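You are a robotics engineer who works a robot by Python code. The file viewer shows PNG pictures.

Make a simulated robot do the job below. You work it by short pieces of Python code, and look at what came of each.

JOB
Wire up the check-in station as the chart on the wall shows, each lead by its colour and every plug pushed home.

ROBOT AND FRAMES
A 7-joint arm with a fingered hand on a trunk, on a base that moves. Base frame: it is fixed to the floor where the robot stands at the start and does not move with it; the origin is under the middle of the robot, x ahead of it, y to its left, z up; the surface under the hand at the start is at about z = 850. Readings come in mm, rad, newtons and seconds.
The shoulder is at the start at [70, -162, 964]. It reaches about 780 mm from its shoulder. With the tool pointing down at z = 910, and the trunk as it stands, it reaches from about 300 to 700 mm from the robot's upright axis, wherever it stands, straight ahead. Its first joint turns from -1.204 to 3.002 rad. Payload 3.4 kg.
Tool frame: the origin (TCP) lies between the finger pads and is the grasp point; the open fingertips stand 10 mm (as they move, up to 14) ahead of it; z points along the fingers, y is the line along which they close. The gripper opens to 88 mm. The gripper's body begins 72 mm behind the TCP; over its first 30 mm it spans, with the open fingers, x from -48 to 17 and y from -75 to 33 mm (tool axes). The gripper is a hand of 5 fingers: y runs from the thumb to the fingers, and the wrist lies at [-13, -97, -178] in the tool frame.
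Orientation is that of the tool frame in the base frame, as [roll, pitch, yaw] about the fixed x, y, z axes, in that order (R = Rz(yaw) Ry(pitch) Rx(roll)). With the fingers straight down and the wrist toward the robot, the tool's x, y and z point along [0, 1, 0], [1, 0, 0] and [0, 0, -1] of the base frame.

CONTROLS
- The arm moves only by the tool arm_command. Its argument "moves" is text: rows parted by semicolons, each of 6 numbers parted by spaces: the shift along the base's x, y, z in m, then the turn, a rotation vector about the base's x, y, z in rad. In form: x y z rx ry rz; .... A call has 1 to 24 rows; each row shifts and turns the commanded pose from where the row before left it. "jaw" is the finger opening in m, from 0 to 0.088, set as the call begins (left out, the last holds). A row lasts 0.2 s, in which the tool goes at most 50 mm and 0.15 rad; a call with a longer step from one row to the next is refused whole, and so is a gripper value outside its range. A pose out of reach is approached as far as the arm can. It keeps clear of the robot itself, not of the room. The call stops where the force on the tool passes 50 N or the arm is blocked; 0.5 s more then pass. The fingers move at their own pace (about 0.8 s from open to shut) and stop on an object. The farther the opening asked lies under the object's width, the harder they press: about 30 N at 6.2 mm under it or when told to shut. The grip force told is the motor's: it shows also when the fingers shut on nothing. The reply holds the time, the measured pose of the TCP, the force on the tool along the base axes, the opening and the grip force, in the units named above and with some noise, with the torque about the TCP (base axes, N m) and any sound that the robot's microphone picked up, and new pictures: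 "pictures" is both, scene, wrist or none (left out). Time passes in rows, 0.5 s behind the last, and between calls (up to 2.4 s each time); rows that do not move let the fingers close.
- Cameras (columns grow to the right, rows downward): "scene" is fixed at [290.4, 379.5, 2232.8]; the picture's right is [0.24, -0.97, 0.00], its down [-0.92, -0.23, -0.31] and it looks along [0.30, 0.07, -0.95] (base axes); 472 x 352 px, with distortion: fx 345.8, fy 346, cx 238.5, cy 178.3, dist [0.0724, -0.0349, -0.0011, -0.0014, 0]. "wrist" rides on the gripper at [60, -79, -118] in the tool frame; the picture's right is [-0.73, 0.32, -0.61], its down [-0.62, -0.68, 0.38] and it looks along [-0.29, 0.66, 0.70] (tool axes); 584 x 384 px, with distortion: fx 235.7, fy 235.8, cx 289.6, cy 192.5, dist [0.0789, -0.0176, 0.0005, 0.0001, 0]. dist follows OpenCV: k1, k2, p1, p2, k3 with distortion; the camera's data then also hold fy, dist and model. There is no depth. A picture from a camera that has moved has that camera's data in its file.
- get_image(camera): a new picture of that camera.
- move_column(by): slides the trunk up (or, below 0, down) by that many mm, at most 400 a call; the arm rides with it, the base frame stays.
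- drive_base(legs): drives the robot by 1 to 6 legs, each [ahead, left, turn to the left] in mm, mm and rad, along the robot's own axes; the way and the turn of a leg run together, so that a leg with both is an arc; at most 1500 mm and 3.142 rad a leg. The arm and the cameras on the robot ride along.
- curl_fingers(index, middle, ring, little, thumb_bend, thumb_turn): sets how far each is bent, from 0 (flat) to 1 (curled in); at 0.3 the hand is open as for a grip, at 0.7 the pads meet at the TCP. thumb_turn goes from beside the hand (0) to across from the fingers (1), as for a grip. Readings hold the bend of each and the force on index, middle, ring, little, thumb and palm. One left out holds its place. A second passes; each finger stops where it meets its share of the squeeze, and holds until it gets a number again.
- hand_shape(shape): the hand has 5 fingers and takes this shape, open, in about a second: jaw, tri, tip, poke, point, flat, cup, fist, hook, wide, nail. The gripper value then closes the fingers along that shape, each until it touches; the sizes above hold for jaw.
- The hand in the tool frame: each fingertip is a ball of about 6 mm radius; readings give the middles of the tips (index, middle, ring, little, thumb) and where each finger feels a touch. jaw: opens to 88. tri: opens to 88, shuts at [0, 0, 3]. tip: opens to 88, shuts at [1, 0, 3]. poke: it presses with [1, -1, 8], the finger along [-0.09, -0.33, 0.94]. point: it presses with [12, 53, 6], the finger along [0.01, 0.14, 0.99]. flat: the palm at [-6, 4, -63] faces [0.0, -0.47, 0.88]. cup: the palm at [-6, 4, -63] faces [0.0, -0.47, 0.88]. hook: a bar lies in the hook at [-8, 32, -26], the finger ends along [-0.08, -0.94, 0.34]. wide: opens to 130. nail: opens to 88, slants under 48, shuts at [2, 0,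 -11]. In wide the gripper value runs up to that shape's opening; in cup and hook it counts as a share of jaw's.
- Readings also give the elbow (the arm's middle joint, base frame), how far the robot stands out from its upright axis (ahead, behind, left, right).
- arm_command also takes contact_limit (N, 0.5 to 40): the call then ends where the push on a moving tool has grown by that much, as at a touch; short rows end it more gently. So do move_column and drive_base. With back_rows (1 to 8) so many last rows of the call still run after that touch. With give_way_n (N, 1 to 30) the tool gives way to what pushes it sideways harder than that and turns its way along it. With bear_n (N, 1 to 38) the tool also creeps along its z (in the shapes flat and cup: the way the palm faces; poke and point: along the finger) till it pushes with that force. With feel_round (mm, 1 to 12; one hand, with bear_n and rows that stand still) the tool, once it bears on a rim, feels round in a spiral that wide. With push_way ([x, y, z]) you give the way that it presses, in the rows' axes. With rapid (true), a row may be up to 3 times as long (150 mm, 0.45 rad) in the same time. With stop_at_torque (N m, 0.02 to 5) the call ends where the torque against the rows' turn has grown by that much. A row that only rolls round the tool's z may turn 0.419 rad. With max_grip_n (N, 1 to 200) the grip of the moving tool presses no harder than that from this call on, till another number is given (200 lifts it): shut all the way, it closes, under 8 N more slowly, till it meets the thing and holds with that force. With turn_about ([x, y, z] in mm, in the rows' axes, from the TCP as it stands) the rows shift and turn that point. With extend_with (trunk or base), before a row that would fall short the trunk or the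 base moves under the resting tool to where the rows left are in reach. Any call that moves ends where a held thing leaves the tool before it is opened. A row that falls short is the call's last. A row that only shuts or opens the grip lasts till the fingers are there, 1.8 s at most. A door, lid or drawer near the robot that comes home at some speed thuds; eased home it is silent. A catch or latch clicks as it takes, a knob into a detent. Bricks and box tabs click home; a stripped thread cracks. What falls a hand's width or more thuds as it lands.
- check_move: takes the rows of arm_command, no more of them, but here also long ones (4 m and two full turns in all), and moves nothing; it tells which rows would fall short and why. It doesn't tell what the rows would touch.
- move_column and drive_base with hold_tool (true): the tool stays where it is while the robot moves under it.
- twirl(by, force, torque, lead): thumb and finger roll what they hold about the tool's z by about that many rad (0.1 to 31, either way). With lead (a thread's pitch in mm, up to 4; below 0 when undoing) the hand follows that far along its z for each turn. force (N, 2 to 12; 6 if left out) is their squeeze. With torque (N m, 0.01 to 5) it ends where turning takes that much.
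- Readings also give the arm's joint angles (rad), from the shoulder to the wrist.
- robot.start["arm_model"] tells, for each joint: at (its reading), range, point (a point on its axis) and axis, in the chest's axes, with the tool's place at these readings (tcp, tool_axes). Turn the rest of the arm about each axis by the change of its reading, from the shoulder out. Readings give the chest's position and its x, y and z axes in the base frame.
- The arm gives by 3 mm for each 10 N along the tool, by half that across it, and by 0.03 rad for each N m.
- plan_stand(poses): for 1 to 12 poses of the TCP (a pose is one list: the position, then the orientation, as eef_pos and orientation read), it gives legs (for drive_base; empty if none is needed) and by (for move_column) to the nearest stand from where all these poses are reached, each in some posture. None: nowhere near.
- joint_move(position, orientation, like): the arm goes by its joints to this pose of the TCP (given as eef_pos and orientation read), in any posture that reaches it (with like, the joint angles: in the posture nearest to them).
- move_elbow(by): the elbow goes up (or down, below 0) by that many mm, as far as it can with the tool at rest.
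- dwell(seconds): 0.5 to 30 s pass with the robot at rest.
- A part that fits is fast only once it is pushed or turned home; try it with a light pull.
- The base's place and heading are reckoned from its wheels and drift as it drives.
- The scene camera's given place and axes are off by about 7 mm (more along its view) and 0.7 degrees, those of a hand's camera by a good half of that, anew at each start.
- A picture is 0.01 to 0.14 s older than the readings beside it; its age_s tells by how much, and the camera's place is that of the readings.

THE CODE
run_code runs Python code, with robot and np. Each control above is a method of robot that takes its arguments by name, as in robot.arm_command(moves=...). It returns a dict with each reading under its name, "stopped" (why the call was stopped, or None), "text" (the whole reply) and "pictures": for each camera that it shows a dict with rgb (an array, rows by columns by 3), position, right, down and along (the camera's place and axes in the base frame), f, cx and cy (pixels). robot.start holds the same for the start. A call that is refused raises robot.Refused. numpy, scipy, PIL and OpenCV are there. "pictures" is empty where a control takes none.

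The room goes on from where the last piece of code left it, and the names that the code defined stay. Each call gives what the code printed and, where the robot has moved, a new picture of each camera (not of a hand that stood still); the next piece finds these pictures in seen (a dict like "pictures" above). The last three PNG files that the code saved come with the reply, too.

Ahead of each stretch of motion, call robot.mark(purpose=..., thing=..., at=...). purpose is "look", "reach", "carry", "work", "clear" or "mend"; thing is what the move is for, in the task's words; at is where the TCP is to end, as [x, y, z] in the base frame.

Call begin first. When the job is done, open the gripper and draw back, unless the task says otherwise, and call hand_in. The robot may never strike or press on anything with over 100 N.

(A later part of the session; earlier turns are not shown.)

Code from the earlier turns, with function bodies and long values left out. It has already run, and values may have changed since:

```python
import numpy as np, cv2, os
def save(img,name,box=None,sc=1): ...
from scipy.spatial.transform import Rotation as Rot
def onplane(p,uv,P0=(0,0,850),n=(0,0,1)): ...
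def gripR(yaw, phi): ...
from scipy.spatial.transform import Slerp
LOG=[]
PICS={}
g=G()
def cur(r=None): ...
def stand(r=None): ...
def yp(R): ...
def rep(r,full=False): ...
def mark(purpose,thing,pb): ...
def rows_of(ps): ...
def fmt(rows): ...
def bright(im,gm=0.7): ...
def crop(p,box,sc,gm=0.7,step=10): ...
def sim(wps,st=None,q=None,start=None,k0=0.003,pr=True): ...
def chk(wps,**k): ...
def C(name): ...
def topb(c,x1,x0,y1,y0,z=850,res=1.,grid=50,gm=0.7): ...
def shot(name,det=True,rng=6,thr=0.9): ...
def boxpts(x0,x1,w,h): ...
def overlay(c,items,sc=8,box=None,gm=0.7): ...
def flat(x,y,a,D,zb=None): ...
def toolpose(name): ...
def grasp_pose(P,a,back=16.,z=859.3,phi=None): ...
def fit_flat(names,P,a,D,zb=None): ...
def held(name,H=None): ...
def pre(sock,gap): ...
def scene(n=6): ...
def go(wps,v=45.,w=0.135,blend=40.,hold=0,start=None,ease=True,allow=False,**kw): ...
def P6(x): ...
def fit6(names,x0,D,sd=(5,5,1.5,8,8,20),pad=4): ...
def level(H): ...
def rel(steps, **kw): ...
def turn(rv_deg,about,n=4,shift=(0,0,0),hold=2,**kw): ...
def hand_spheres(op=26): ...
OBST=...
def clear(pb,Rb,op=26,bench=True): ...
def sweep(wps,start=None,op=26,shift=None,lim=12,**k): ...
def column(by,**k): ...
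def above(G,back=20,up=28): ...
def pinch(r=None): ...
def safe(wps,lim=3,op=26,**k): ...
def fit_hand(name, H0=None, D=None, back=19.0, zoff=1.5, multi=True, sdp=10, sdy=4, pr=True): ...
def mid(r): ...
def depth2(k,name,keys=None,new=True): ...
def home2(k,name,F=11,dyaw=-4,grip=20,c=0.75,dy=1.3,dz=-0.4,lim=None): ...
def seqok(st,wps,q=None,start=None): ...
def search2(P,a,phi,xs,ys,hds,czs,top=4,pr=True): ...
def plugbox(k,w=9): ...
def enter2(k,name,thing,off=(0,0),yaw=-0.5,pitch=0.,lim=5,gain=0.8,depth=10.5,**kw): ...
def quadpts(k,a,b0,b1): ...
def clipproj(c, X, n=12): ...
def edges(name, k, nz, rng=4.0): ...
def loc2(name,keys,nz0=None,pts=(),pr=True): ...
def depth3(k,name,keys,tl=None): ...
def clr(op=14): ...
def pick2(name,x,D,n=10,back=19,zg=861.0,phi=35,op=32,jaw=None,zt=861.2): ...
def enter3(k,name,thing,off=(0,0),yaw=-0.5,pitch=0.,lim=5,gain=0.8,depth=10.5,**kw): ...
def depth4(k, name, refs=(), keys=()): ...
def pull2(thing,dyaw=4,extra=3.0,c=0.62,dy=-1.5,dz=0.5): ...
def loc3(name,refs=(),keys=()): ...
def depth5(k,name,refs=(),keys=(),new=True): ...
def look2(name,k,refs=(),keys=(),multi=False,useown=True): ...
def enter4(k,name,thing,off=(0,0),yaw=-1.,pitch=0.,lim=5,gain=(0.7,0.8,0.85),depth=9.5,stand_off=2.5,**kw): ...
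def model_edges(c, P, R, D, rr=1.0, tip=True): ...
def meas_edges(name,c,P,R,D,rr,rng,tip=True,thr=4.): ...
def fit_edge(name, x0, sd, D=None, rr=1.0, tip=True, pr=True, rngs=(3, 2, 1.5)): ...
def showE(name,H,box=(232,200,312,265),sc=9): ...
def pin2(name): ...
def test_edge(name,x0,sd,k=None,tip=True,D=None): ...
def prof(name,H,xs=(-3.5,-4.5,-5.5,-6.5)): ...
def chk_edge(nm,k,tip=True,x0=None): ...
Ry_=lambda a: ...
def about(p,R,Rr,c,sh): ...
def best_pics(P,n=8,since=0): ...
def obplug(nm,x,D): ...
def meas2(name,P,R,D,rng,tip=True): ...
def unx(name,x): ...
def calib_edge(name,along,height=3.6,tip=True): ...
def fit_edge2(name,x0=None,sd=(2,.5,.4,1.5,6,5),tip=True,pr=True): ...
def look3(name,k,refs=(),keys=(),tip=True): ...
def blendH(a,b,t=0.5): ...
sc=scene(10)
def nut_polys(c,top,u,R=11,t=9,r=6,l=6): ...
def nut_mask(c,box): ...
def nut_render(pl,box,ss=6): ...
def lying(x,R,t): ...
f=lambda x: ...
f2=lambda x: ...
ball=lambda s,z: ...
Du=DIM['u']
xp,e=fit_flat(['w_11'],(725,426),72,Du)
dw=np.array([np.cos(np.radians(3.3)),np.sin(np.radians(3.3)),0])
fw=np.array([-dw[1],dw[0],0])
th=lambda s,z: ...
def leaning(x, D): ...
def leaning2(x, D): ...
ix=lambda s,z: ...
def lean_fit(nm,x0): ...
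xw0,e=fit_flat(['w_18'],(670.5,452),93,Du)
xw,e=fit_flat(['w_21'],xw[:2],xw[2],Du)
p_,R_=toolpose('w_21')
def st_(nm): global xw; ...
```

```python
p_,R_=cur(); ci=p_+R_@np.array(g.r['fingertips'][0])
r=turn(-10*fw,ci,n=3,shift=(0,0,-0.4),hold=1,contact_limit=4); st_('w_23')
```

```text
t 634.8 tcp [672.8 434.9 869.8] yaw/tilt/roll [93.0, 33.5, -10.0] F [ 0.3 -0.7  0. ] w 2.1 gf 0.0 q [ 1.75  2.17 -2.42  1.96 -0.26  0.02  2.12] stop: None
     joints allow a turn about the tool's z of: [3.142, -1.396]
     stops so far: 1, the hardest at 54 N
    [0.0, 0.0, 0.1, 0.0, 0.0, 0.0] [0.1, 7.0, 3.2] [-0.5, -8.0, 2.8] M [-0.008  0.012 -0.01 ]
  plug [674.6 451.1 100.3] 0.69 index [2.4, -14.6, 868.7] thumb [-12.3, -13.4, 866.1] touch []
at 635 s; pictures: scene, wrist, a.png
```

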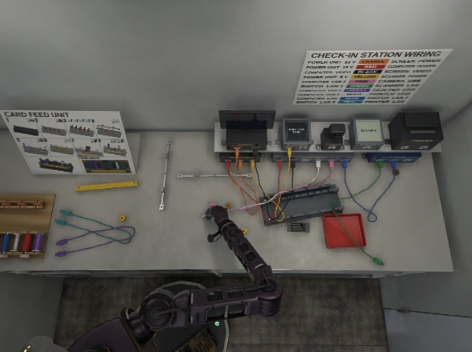

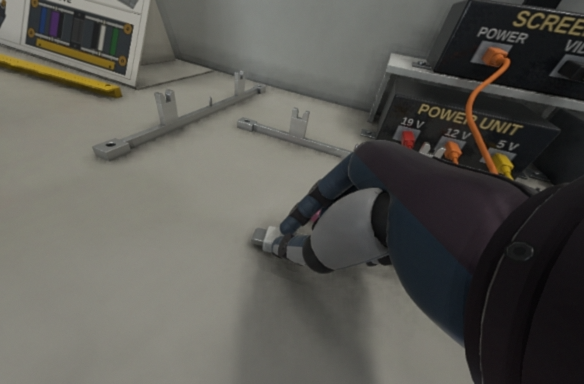

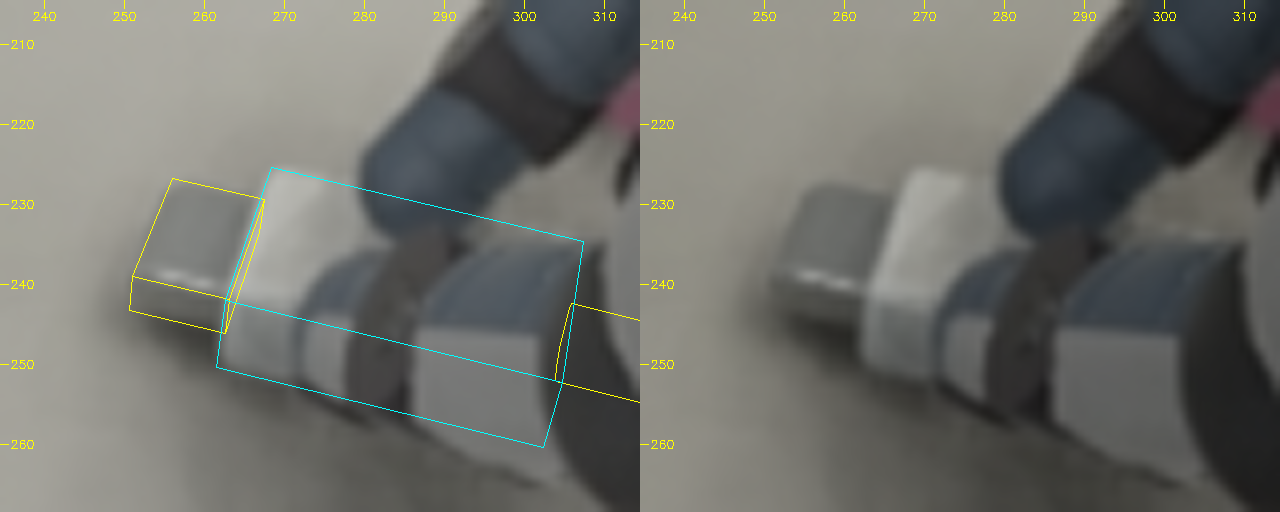

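```python
T_=np.array([[l['bend'][0],l['fingertips'][0][1],l['fingertips'][0][2],l['bend'][4],l['fingertips'][4][1],l['grip_width']] for l in LOG[-140:] if l['gripper_force']<1 and 'bend' in l]); 
for b in sorted(set(T_[:,0])): print(b,T_[T_[:,0]==b].mean(0).round(2),(T_[:,0]==b).sum())
print(g.r['bend'],g.r['shape'])
```

```text
0.51 [  0.51  25.4    3.73   0.53 -26.9   36.6 ] 3
0.54 [  0.54  22.84   3.17   0.54 -23.33  35.33] 7
0.55 [  0.55  21.9    2.9    0.55 -23.9   31.4 ] 1
0.56 [  0.56  20.89   3.2    0.56 -21.9   31.03] 7
0.57 [  0.57  19.97   3.19   0.57 -20.33  28.13] 7
0.58 [  0.58  18.84   3.3    0.58 -19.19  25.18] 25
0.59 [  0.59  18.5    3.3    0.58 -18.7   24.9 ] 1
0.6 [  0.6  16.    3.2   0.6 -18.   22. ] 2
0.68 [ 0.68  7.    3.2   0.69 -8.    2.1 ] 3
0.71 [ 0.71  2.2   2.2   0.68 -6.3   3.2 ] 1
[0.68, 0.93, 0.95, 0.96, 0.69, 1.0] tip
at 635 s; pictures: none, as the robot has not moved
```

```python
r=rep(robot.curl_fingers(index=0.55)); print(r['bend'],r['fingertips'],r['finger forces'],r['shape']); st_('w_24')
```

```text
t 636.1 tcp [672.8 434.9 869.8] yaw/tilt/roll [93.0, 33.5, -9.9] F [-0.7 -0.8  0.8] w 13.5 gf 0.1 q [ 1.75  2.17 -2.42  1.96 -0.26  0.02  2.12] stop: None
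     mean force: [-0.05, -0.06, 0.18]
     stops so far: 1, the hardest at 54 N
[0.56, 0.93, 0.95, 0.96, 0.69, 1.0] [[5.3, 20.3, 3.4], [-6.8, -3.1, -39.4], [-20.4, -5.8, -46.8], [-31.5, -7.0, -51.8], [-0.5, -8.0, 2.8]] [0.0, 0.0, 0.0, 0.0, 0.0, 0.0] fingers
  plug [674.7 451.1 100.3] 0.66 index [15.3, -11.8, 873.7] thumb [-12.5, -13.4, 866.1] touch []
at 636 s; pictures: scene, wrist, a.png
```

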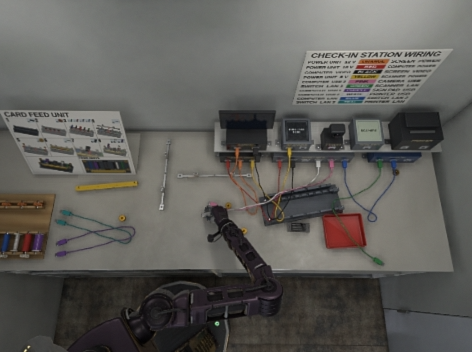

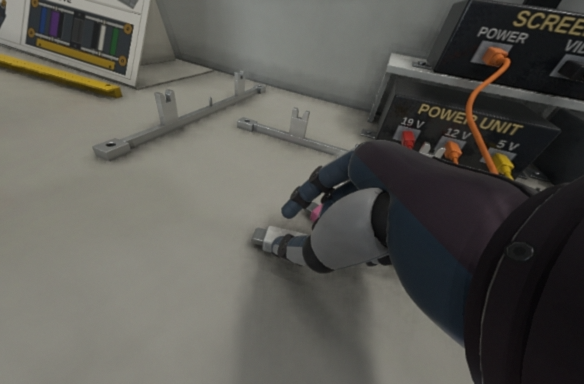

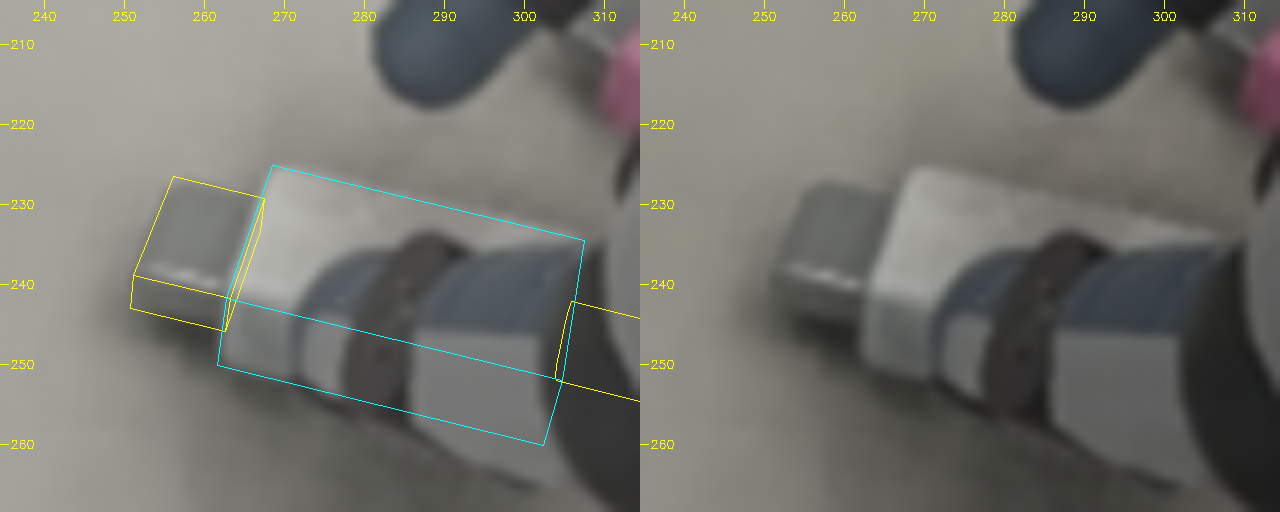

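```python
p_,R_=toolpose('w_24'); ti=np.array([5.3,20.3,3.4]); tt=np.array([-0.5,-8.0,2.8]); ct=p_+R_@tt
a=np.radians(100.0); dd=np.array([np.cos(a),np.sin(a),0]); rr=np.array([dd[1],-dd[0],0])
v=R_@(ti-tt); v/=np.linalg.norm(v); ax=np.cross(v,rr); Rr=Rot.from_rotvec(ax/np.linalg.norm(ax)*np.arcsin(np.linalg.norm(ax))).as_matrix(); R2=Rr@R_; print(yp(R2),np.degrees(np.linalg.norm(ax)))
Tt=lambda c:(c-R2@tt,R2)
wps=[Tt(ct+[0,0,0.0]),Tt(ct-rr*0.9-dd*1.0+[0,0,-2.5]),Tt(ct-rr*1.6-dd*2.5+[0,0,-5.8])]
obplug('PR',xp,Du); sweep(wps,start=(p_,R_),op=30,blend=1)
S=hand_spheres(30); print((S[:,:3]@R2.T+wps[-1][0])[:,2].round()-S[:,3]-850.6)
print(chk([(w[0]+cur()[0]-p_,w[1]) for w in wps]))
```

```text
(np.float64(89.5), np.float64(31.6), np.float64(5.1)) 15.396270741697082
   clearance: {'PR': (6, 9, [672.0, 432.0, 862.0])}
[  1.4  12.4  26.4  43.4  58.4  16.4  15.4  50.4  14.4  11.4  43.4  15.4
  13.9  27.4  37.9  34.4   4.4  15.4  35.4  52.4  65.4  51.4  63.4  67.4
  78.4  98.4 114.4 139.4 139.4]
every row is in reach
at 636 s; pictures: scene, wrist
```

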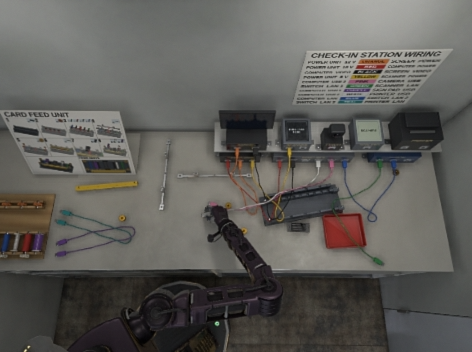

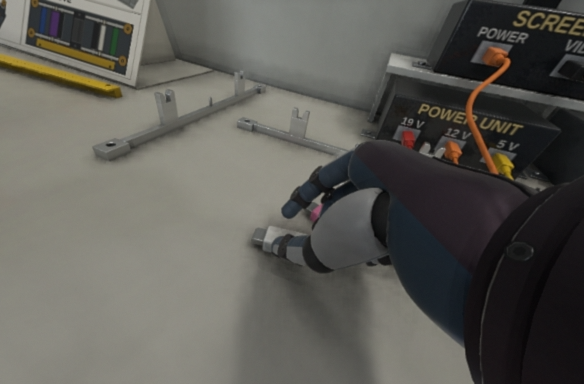

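```python
sl=Slerp([0,1],Rot.from_matrix([R_,R2])); ps=[(ct-sl(t).as_matrix()@tt,sl(t)) for t in np.linspace(0,1,6)]
ps+=[(w[0],Rot.from_matrix(R2)) for w in (Tt(ct-rr*0.7-dd*0.8+[0,0,-1.8]),Tt(ct-rr*1.2-dd*1.7+[0,0,-3.8]),wps[-1])]
r=rep(robot.arm_command(moves=fmt(rows_of(ps)+[np.zeros(6)]),contact_limit=4)); print(r['finger forces'],r['shape']); st_('w_25')
```

```text
t 638.3 tcp [671.8 431.9 861.9] yaw/tilt/roll [89.5, 31.3, 5.2] F [ 1.3 -0.1 -0.8] w 15.6 gf 0.1 q [ 1.24  1.94 -2.09  1.96 -0.04 -0.06  2.27] stop: None
     joints allow a turn about the tool's z of: [2.094, -1.396]
     stops so far: 1, the hardest at 54 N
[0.0, 0.0, 0.1, 0.1, 0.0, 0.0] fingers
  plug [677.5 450.5  98.2] 0.95 index [16.0, -16.6, 859.6] thumb [-15.9, -15.6, 860.1] touch []
at 638 s; pictures: scene, wrist, a.png
```

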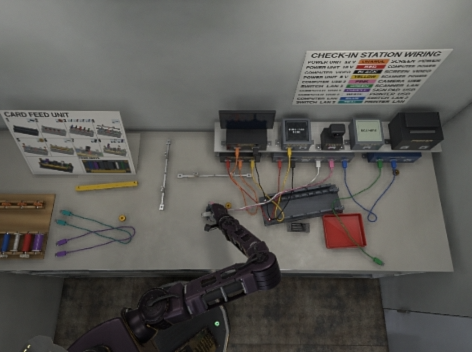

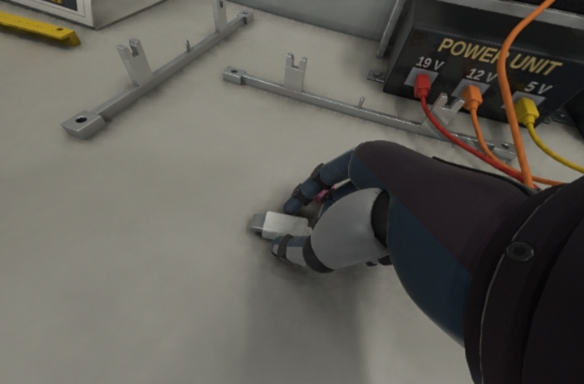

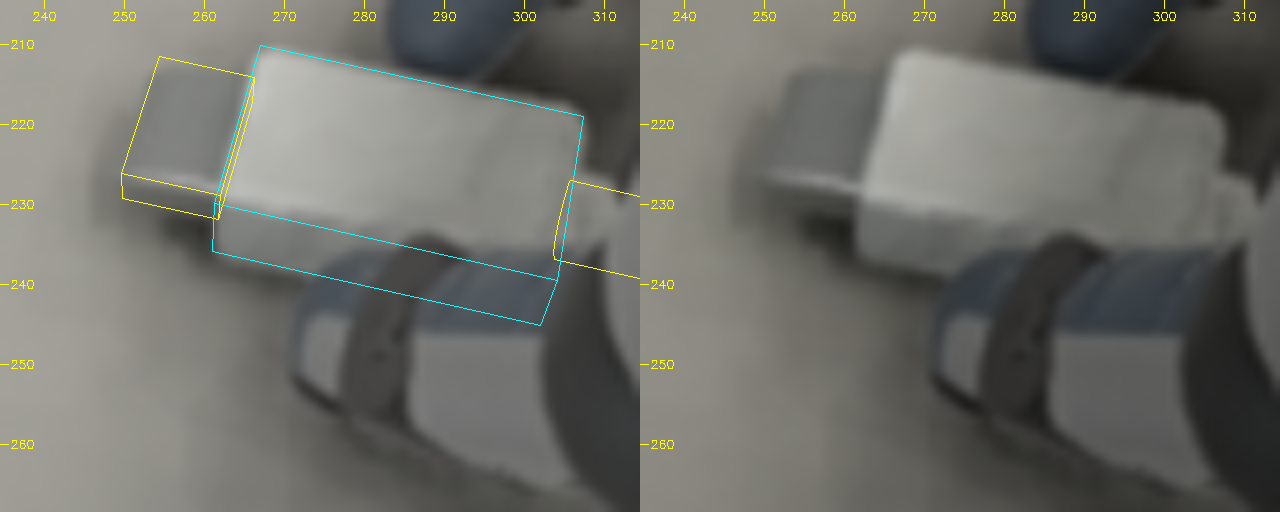

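```python
r=rep(robot.curl_fingers(index=0.7)); print(r['bend'],r['fingertips'],r['finger forces'],r['shape']); st_('w_26')
```

```text
t 639.4 tcp [672.1 432.  862.2] yaw/tilt/roll [89.5, 31.2, 5.1] F [-0.1 -0.3  1.1] w 12.1 gf 1.8 q [ 1.24  1.94 -2.09  1.96 -0.04 -0.06  2.27] stop: None
     mean force: [0.2, 0.05, -0.07]
     touch: [[5.8, 12.2, 5.0], -, -, -, [0.3, -3.4, 3.5]]
     stops so far: 1, the hardest at 54 N
[0.57, 0.93, 0.95, 0.96, 0.69, 1.0] [[7.0, 16.5, 5.9], [-6.8, -3.1, -39.4], [-20.4, -5.8, -46.8], [-31.5, -7.0, -51.8], [-0.5, -8.6, 3.6]] [1.8, 0.0, 0.0, 0.0, 1.4, 0.0] fingers
  plug [670.9 450.8 108.2] 1.02 index [13.9, -15.3, 859.4] thumb [-12.4, -14.5, 859.7] touch [[9.4, -15.4, 859.9], [-7.2, -15.6, 859.7]]
at 639 s; pictures: scene, wrist, a.png
```

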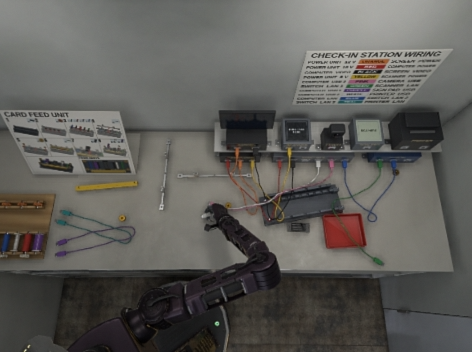

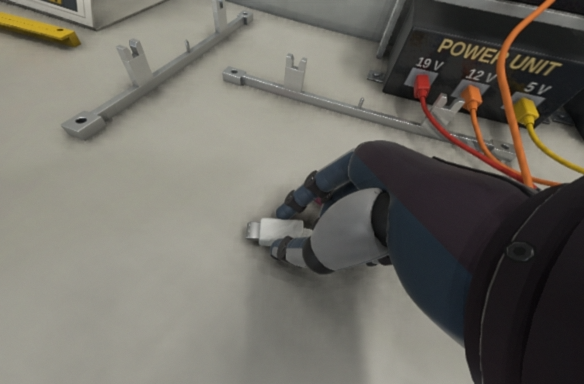

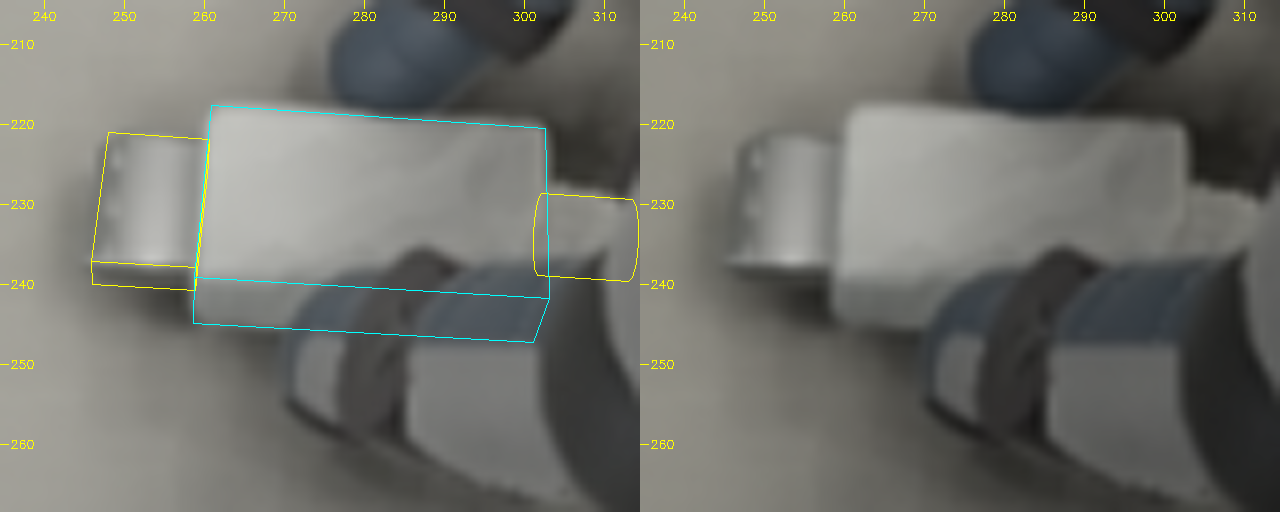

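```python
r=rep(robot.curl_fingers(index=0.7,thumb_bend=0.72,thumb_turn=0.96)); print(r['bend'],r['fingertips'],r['finger forces'],r['shape']); st_('w_27')
```

```text
t 640.3 tcp [672.2 432.5 864.4] yaw/tilt/roll [89.5, 31.2, 5.1] F [-0.5 -1.2  1.1] w 9.5 gf 9.5 q [ 1.23  1.94 -2.09  1.96 -0.04 -0.06  2.27] stop: None
     mean force: [-0.34, -0.15, 1.04]
     touch: [[5.6, 17.9, 5.0], -, -, -, [8.5, 0.9, 3.0]]
     stops so far: 1, the hardest at 54 N
[0.53, 0.93, 0.95, 0.96, 0.73, 0.97] [[5.7, 21.9, 6.7], [-6.8, -3.1, -39.4], [-20.4, -5.8, -46.8], [-31.5, -7.0, -51.8], [8.8, -3.0, 1.6]] [8.4, 0.0, 0.0, 0.0, 9.9, 0.1] fingers
  plug [670.4 451.1 110.7] 1.19 index [18.6, -17.8, 858.1] thumb [-4.0, -9.1, 866.3] touch [[14.7, -17.3, 859.9], [-0.4, -10.0, 864.6]]
at 640 s; pictures: scene, wrist, a.png
```

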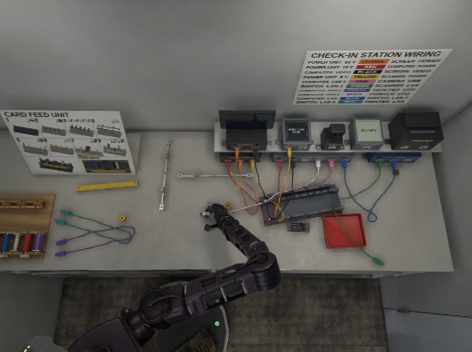

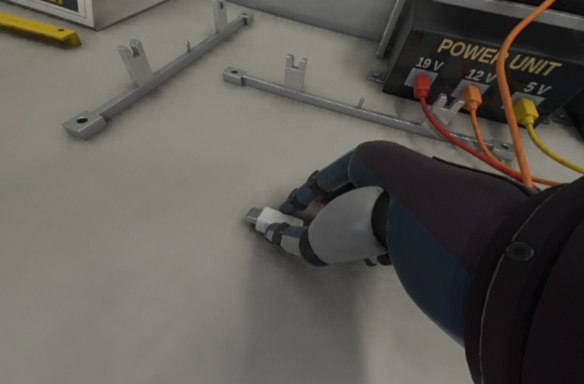

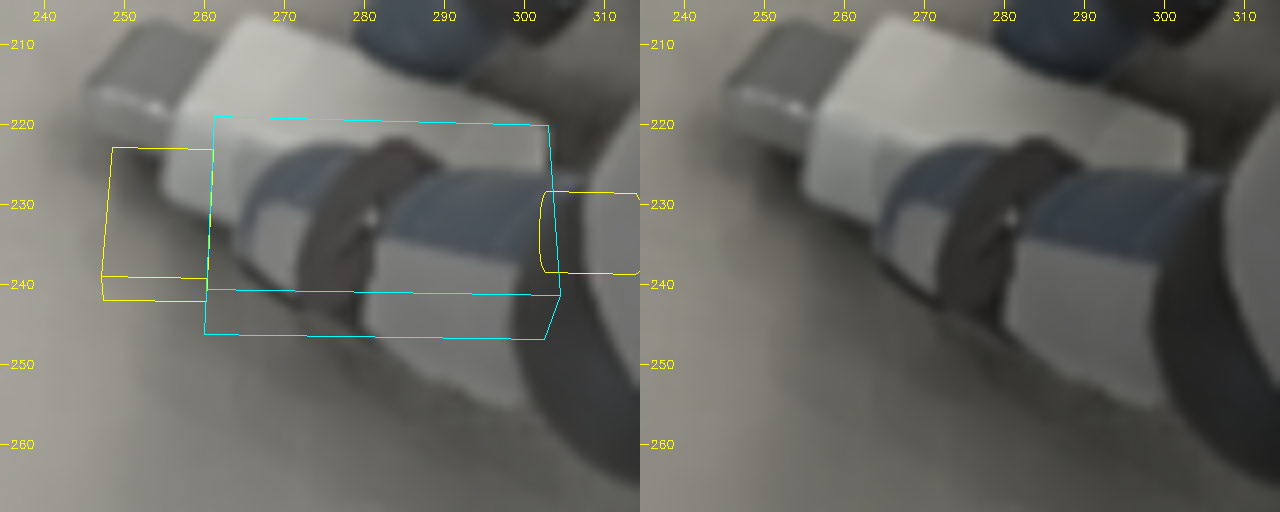

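```python
p_,R_=cur(); cp=pinch()[0]; R3=gripR(92,32); Rr=R3@R_.T
r=turn(np.degrees(Rot.from_matrix(Rr).as_rotvec()),cp,n=2,shift=(0,0,3.5),hold=0)
r=rep(robot.arm_command(moves='0 0 0 0 0 0',jaw=0.0,max_grip_n=14)); print(r['bend'],r['fingertips'],r['finger forces'],r['shape'])
shot('w_28',det=False); save(crop(C('w_28'),[225,185,345,285],8,0.9),'a.png')
```

```text
t 641.1 tcp [672.7 431.9 864.5] yaw/tilt/roll [91.9, 32.4, 0.1] F [-0.4 -0.  -0.4] w 9.5 gf 8.9 q [ 1.44  2.   -2.24  1.96 -0.11 -0.02  2.22] stop: None
     touch: [[5.7, 18.4, 4.6], -, -, -, [6.0, 1.8, 3.0]]
     joints allow a turn about the tool's z of: [2.269, -1.396]
     stops so far: 1, the hardest at 54 N
    [9.0, 0.0, 0.0, 0.0, 9.0, 0.0] [5.9, 21.7, 6.6] [7.5, -1.5, 1.2] M [-0.006 -0.029 -0.01 ]
t 642.0 tcp [672.8 431.9 864.3] yaw/tilt/roll [91.9, 32.3, 0.4] F [1.  0.1 0.7] w 2.1 gf 9.0 q [ 1.44  2.   -2.23  1.96 -0.11 -0.02  2.22] stop: None
     mean force: [-0.11, -0.13, -0.31]
     touch: [[0.9, 11.8, 4.6], -, -, -, [0.8, -4.9, 3.8]]
     joints allow a turn about the tool's z of: [2.269, -1.396]
     stops so far: 1, the hardest at 54 N
[0.59, 0.97, 0.99, 1.0, 0.69, 1.0] [[0.7, 14.3, 4.9], [-6.7, -2.8, -45.1], [-21.7, -6.1, -51.3], [-30.6, -6.9, -55.8], [1.2, -8.5, 3.0]] [10.6, 0.0, 0.0, 0.1, 10.6, 0.0] tip
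at 642 s; pictures: scene, wrist, a.png
```

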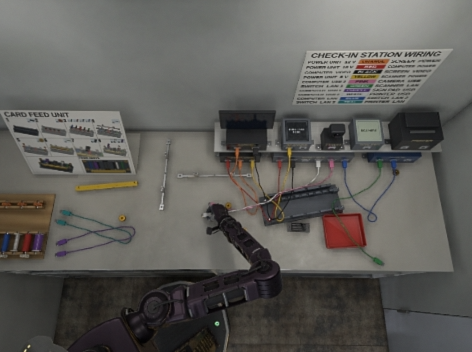

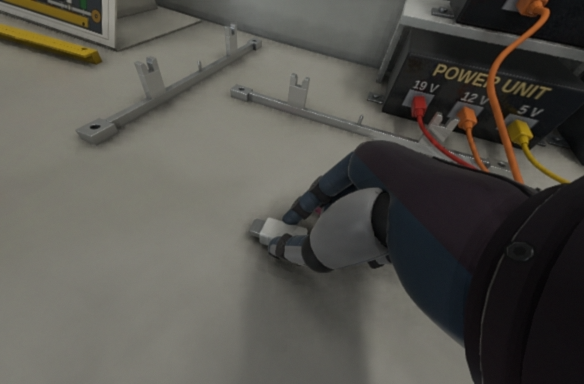

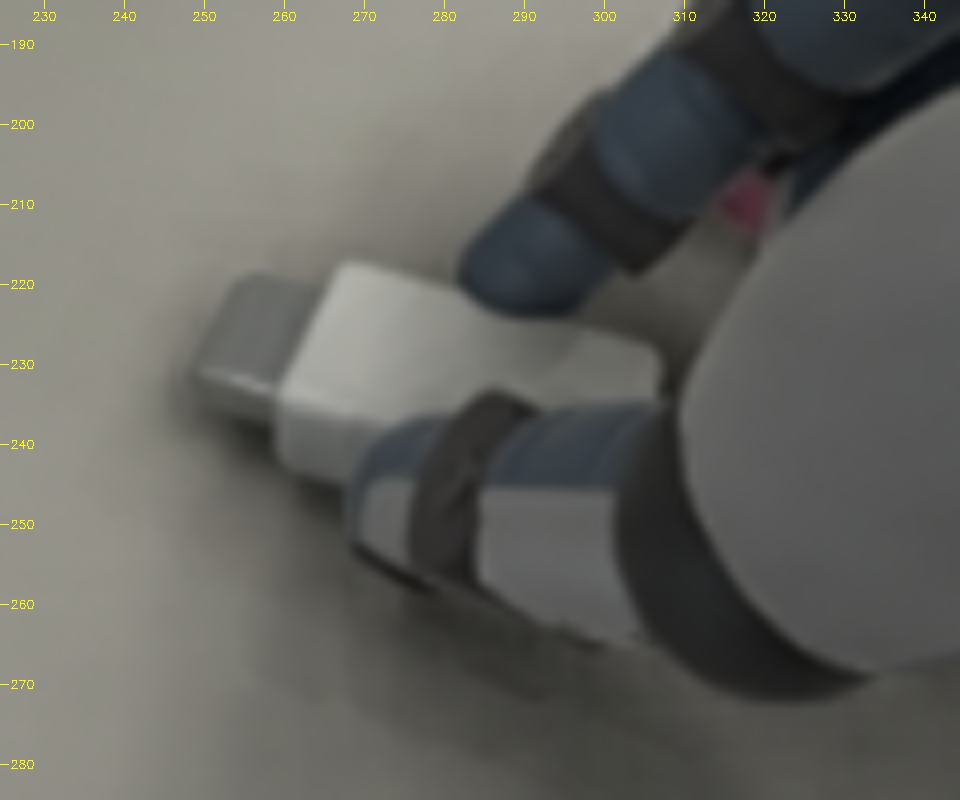

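```python
g.D=Du
H=fit_hand('w_28',unx('w_28',[-15,0,4,6,-2,0]),multi=False,sdp=10); P,R=held('w_28',H); print(P.round(1),Rot.from_matrix(R).as_euler('xyz',degrees=True).round(1))
He=fit_edge('w_28',[-15,0,4,6,-2,0],[2,0.4,1.5,8,5,5]); P,R=held('w_28',He); print(P.round(1),Rot.from_matrix(R).as_euler('xyz',degrees=True).round(1),pin2('w_28').round(1))
save(np.hstack([overlay(C('w_28'),[held('w_28',H)+(Du,)],box=[232,200,312,265],sc=9),showE('w_28',He)]),'a.png')
```

```text
hand: pinch in plug [-15.5  -0.7   4.8] rpy [ 0.2 -0.4  0.6] line 1.7 rms 0.93
[674.4 449.6 856.1] [ 0.5  2.3 92.4]
   edge w_28 41 [-15.1   0.1   2.3  19.1  -0.8   3. ] +- [0.1 0.4 0.4 1.9 1.  0.8] med 0.13 px
[673.8 449.3 858.7] [19.6  1.9 94.8] [675.5 434.4 861.5]
at 642 s; pictures: a.png
```

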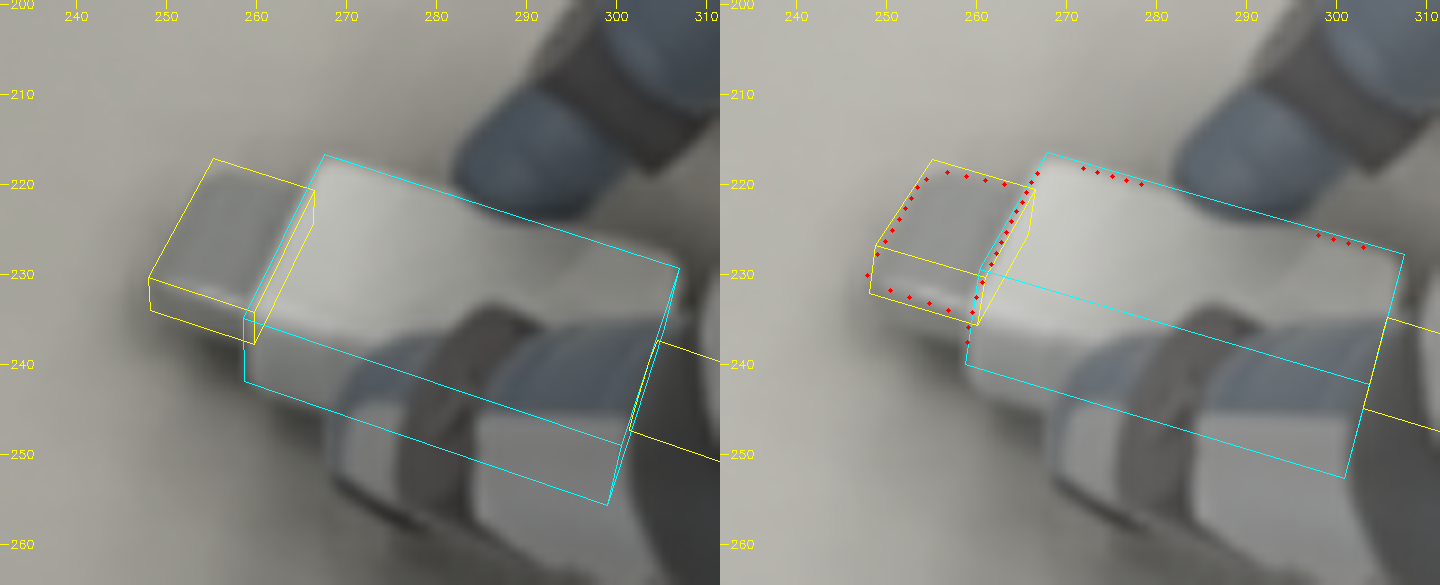

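```python
g.H=g.H0=level(H); OBST.pop('PR',None); p1,R1=cur()
wps=[(p1+[0,-2,40],gripR(90,35)),(np.array([705,405,1010.]),gripR(68,38)),(np.array([745,370,1115.]),gripR(40,40))]
q,mm,ww=sim(wps); st=(183,61,36,1233); T=(wps[-1][0]+[0,61-stand()[1],1233-stand()[3]],wps[-1][1]); Tp=pre('prUSB',7); print(Tp[0],yp(Tp[1]))
w2=[(np.array([820,-320,1050.]),gripR(5,36)),Tp,(Tp[0]+[18,0,0],gripR(-4,26))]
sim(w2,st=st,q=q,start=T); sweep(w2,start=T,op=14); safe(wps,op=14)
mark('carry','white lead: second plug to PRINTER USB',Tp[0])
go(wps,v=30); column(1233-stand()[3])
shot('w_29',rng=8,thr=.85); H=fit_hand('w_29',g.H0); sc=scene(6); save(topb(sc,930,460,620,-150,res=0.6),'a.png')
```

```text
[673. 430. 904.] err 0.0 marg 0.32 [ 1.28  2.06 -2.05  2.   -0.06  0.03  2.26] elbow [ 402.  230. 1219.] low 1192.0
   [ 705.  405. 1010.] err 0.0 marg 0.32 [ 0.9   2.23 -1.55  2.19  0.23 -0.21  2.46] elbow [ 380.  243. 1301.] low 1219.0
   [ 745.  370. 1115.] err 0.0 marg 0.15 [ 0.58  2.41 -1.09  2.22  0.73 -0.51  2.62] elbow [ 379.  288. 1383.] low 1301.0
[ 887.06480267 -331.89488543  978.89939282] (np.float64(-0.6), np.float64(34.6), np.float64(-0.0))
   [ 820. -320. 1050.] err 0.0 marg 0.15 [ 0.52  1.96 -1.12  1.7   0.82 -0.94  2.71] elbow [ 478. -288. 1321.] low 1321.0
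   [ 887. -332.  979.] err 0.0 marg 0.29 [ 0.52  1.57 -0.97  1.21  0.77 -1.01  2.51] elbow [ 536. -263. 1220.] low 1220.0
   [ 905. -332.  979.] err 0.0 marg 0.22 [ 0.72  1.37 -0.86  0.9   0.74 -1.2   2.13] elbow [ 565. -229. 1183.] low 1183.0
   clearance: {'printer': (7, 16, [905.0, -332.0, 979.0])}
   clearance: all over 12
t 644.4 tcp [ 722.5  389.5 1055.4] yaw/tilt/roll [56.1, 38.7, -0.1] F [ 0.7  0.4 -0.4] w 0.1 gf 12.0 q [ 0.73  2.32 -1.34  2.25  0.36 -0.36  2.62] stop: stopped in row 10: the held thing left the tool; the commanded pose is now the measured one
     joints allow a turn about the tool's z of: [0.698, -2.269]
     heard: thud
     stops so far: 1, the hardest at 54 N
     stopped in row 10: the held thing left the tool; the commanded pose is now the measured one
Traceback (most recent call last):
  File "code383", line 7, in <module>
    go(wps,v=30); column(1233-stand()[3])
    ~~^^^^^^^^^^
  File "code64", line 9, in go
    raise Stop('arm move ended early')
Stop: arm move ended early
at 644 s; pictures: scene, wrist
```

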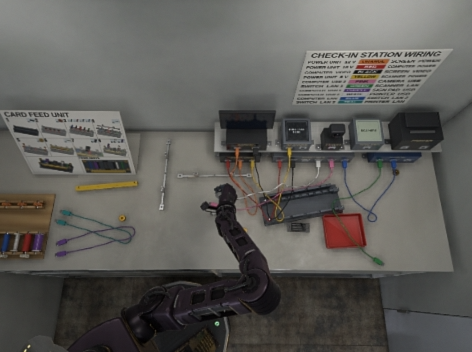

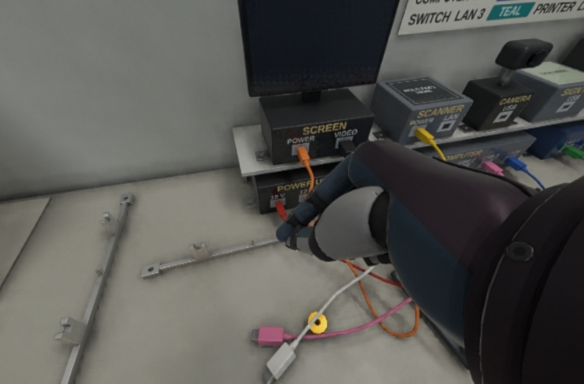

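```python
shot('w_30',rng=8,thr=.85); sc=scene(8); save(topb(sc,930,460,620,-150,res=0.6),'a.png')
save(cv2.resize(bright(PICS['w_30']['rgb'],0.8)[250:384,230:440],None,fx=6,fy=6,interpolation=cv2.INTER_CUBIC),'b.png')
print(g.r['fingertips'],g.r['bend'])
```

```text
w_30  PU19(0.8,-0.5|0.82) cLAN(-0.8,-1.5|0.41) LAN1(-1.2,-2.5|0.57) sPOW(1.2,-0.5|0.63) scPOW(1.0,-0.5|0.56) scLAN(-0.2,-0.5|0.98) cam(-0.2,-0.5|0.98) sign(-0.5,-0.5|0.95)
[[2.7, 1.1, 1.7], [-7.2, -3.3, -41.0], [-21.1, -6.0, -47.4], [-30.6, -7.5, -52.5], [-5.9, 2.5, 0.5]] [0.71, 0.94, 0.95, 0.97, 0.7, 1.0]
at 644 s; pictures: a.png, b.png
```

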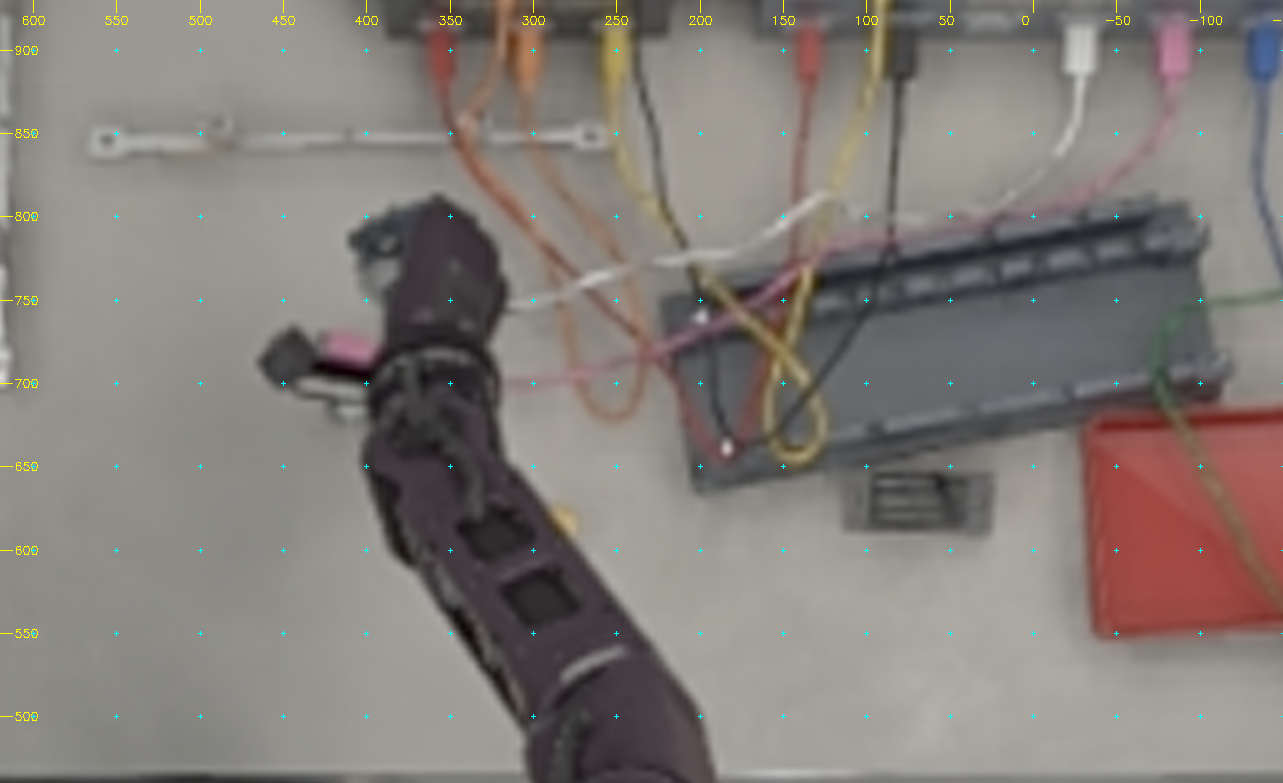

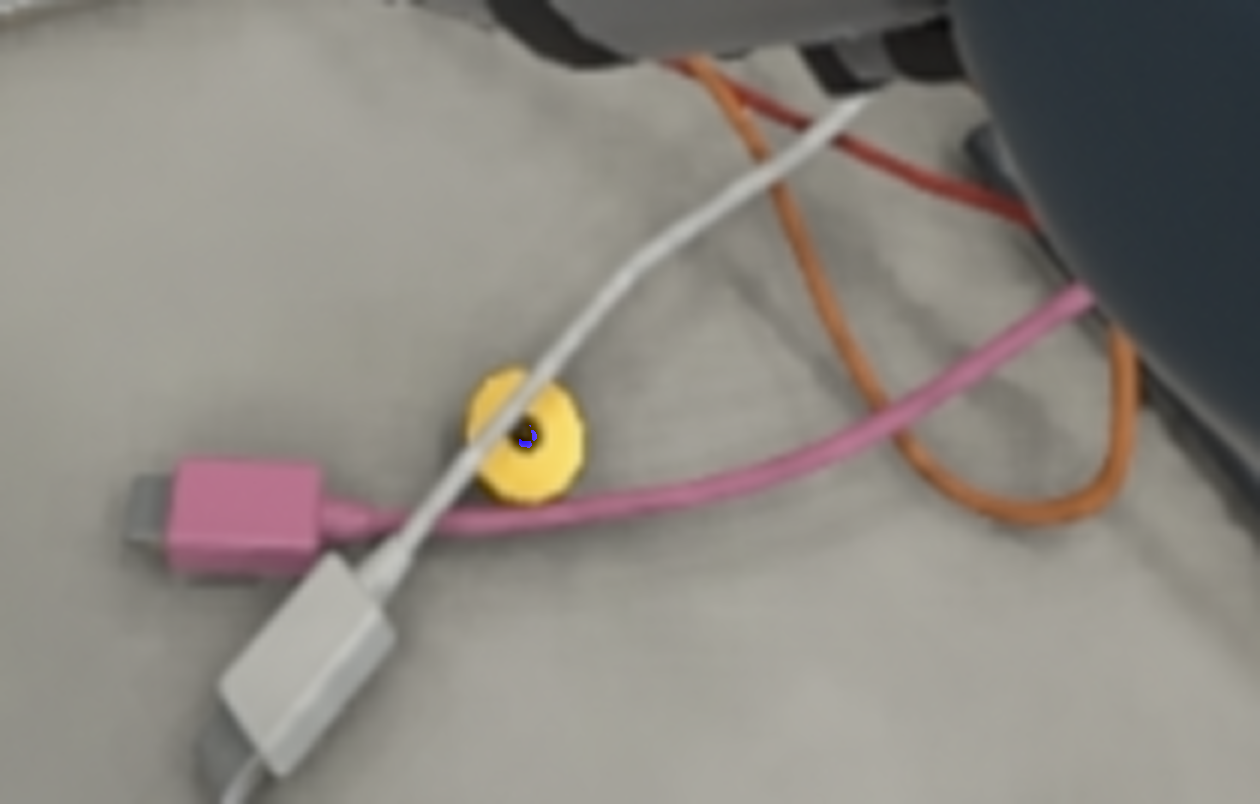

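```python
c=C('w_30')
print(onplane(c,[[272,371],[290,349],[317,322]],[860])if False else onplane(c,[[272,371],[290,349]],860),onplane(c,[[317.5,322]],864.3))
xp,e=fit_flat(['w_30'],(724,426),72,Du); print('PR',xp,e)
res=[]
for roll in (-30,0,30,60):
  for pit in (0,12):
    P0=onplane(c,[[272,371]],858)[0]
    x,e=fit6(['w_30'],np.r_[P0[0],P0[1],856,roll,pit,120],Du,sd=(5,5,1.5,40,10,15),pad=3); P,R=P6(x); low=(boxpts(-Du['L'],0,Du['W'],Du['H'])@R.T+P)[:,2].min(); res.append((e,x)); print(x.round(1),round(e,3),'low %.1f'%low)
x=min(res,key=lambda a:a[0])[1]
save(overlay(c,[P6(x)+(Du,),flat(*xp,Du)+(Du,)],box=[240,310,330,384],sc=10),'a.png')
```

```text
[[682.86855194 414.25426888 860.        ]
 [696.43744429 390.19780569 860.        ]] [[712.98168221 350.76958323 864.3       ]]
PR [720.89309819 422.93430899  74.33294671] 0.710998781239962
[683.5 415.4 856.3 -43.6   3.6 118.4] 0.582 low 847.5
[683.5 415.3 856.3 -44.6   5.  118.2] 0.584 low 847.5
[683.3 415.5 857.3  22.4   2.8 118. ] 0.482 low 850.1
[683.4 415.3 857.2  22.3   6.1 117.9] 0.479 low 850.0
[683.5 415.3 856.9  22.4   5.8 117.7] 0.474 low 849.8
[683.5 415.3 856.7  21.5   7.1 117.5] 0.475 low 849.6
[683.6 415.3 855.9  23.3   4.5 118. ] 0.48 low 848.6
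[683.5 415.3 856.4  23.    6.  117.8] 0.481 low 849.2
at 644 s; pictures: a.png
```

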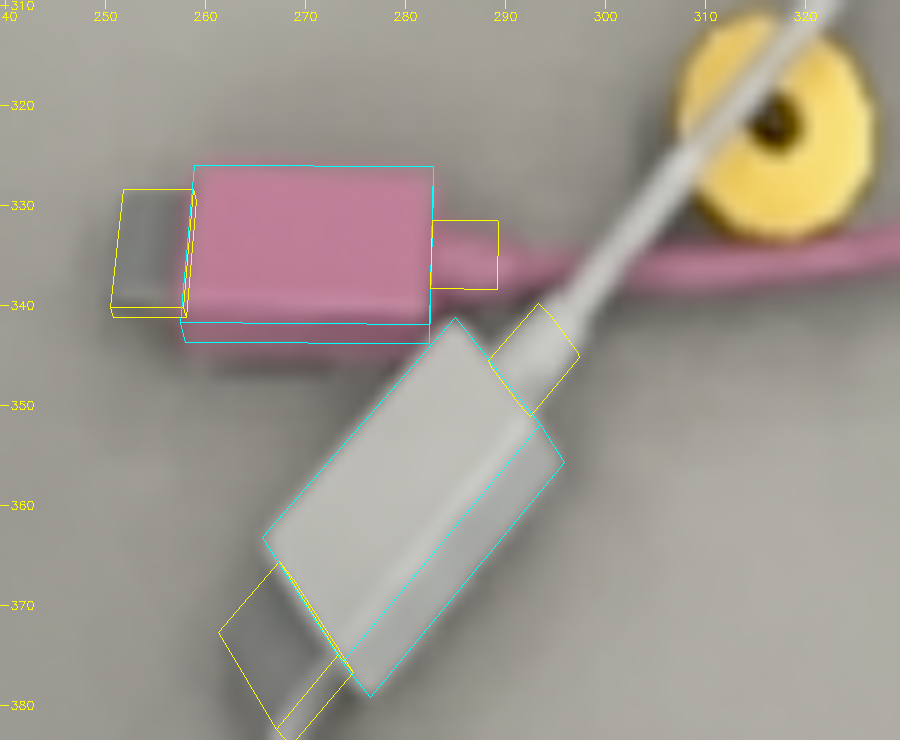

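```python
x6=x.copy(); x6[2]=857.5
def flat_of(x6,D):
    P,R=P6(x6); a=np.radians(x6[5]); lf=np.array([-np.sin(a),np.cos(a),0]); s=np.sign(x6[3]); pv=P+R@np.array([0,-s*D['W']/2,-D['H']/2]); q=pv+s*lf*D['W']/2; return np.array([q[0],q[1],x6[5]])
xw=flat_of(x6,Du); print(xw)
obplug('PR',xp,Du); OBST['nut2']=(np.array([713.,351,832.]),OBST['nut2'][1]+[0,0,4],OBST['nut2'][2])
for ph in (22,26,30):
  for back in (6,17):
    G=grasp_pose([xw[0],xw[1],0],xw[2],back,862,ph); print(ph,back,{k:(round(float(v[0]),1),int(v[1])) for k,v in clear(G[0],G[1],17).items() if v[0]<12})
G=grasp_pose([xw[0],xw[1],0],xw[2],17,862,26); Aw=above(G,8,36)
sim([Aw,G]); safe([Aw],op=17)
mark('mend','white lead: second plug, slipped from the pinch',G[0]); go([Aw],v=32,hold=1,jaw=0.0175)
shot('w_31',det=False); x,e=fit6(['w_31'],x6,Du,sd=(3,3,1,10,5,5),pad=3); print(x.round(1),e); xp,e=fit_flat(['w_31'],xp[:2],xp[2],Du); print(xp)
save(overlay(C('w_31'),[P6(x)+(Du,),flat(*xp,Du)+(Du,)],box=[220,190,330,290],sc=9),'a.png'); print(g.r['fingertips'])
```

```text
[681.77246717 413.60833189 117.66301707]
22 6 {'nut2': (7.4, 11), 'PR': (7.6, 0)}
22 17 {'nut2': (5.8, 11), 'PR': (0.0, 0)}
26 6 {'nut2': (4.1, 11), 'PR': (7.7, 0)}
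26 17 {'nut2': (2.7, 11), 'PR': (0.1, 0)}
30 6 {'nut2': (0.9, 11), 'PR': (5.7, 9)}
30 17 {'nut2': (-0.6, 11), 'PR': (0.3, 0)}
   [693. 391. 898.] err 0.0 marg 0.25 [ 1.    1.9  -1.81  1.62 -0.12  0.53  2.01] elbow [ 458.  249. 1232.] low 1232.0
   [690. 399. 862.] err 0.0 marg 0.58 [ 1.1   1.82 -1.99  1.58  0.    0.49  1.86] elbow [ 471.  253. 1211.] low 1211.0
   clearance: all over 12
t 646.9 tcp [692.6 391.7 897.5] yaw/tilt/roll [117.7, 25.7, -0.1] F [-0.1 -0.3 -0.1] w 17.2 gf 0.1 q [ 0.97  1.92 -1.77  1.66 -0.13  0.51  2.03] stop: None
     joints allow a turn about the tool's z of: [1.571, -0.873]
     stops so far: 1, the hardest at 54 N
[684.5 414.8 857.5  21.2   5.6 118.2] 0.47572952084403375
[721.95607105 422.94255681  73.41879248]
[[-0.5, 15.6, 3.2], [-7.0, -2.7, -38.6], [-21.1, -5.9, -45.8], [-31.7, -7.4, -52.4], [-0.2, -14.7, 3.2]]
at 647 s; pictures: scene, wrist, a.png
```

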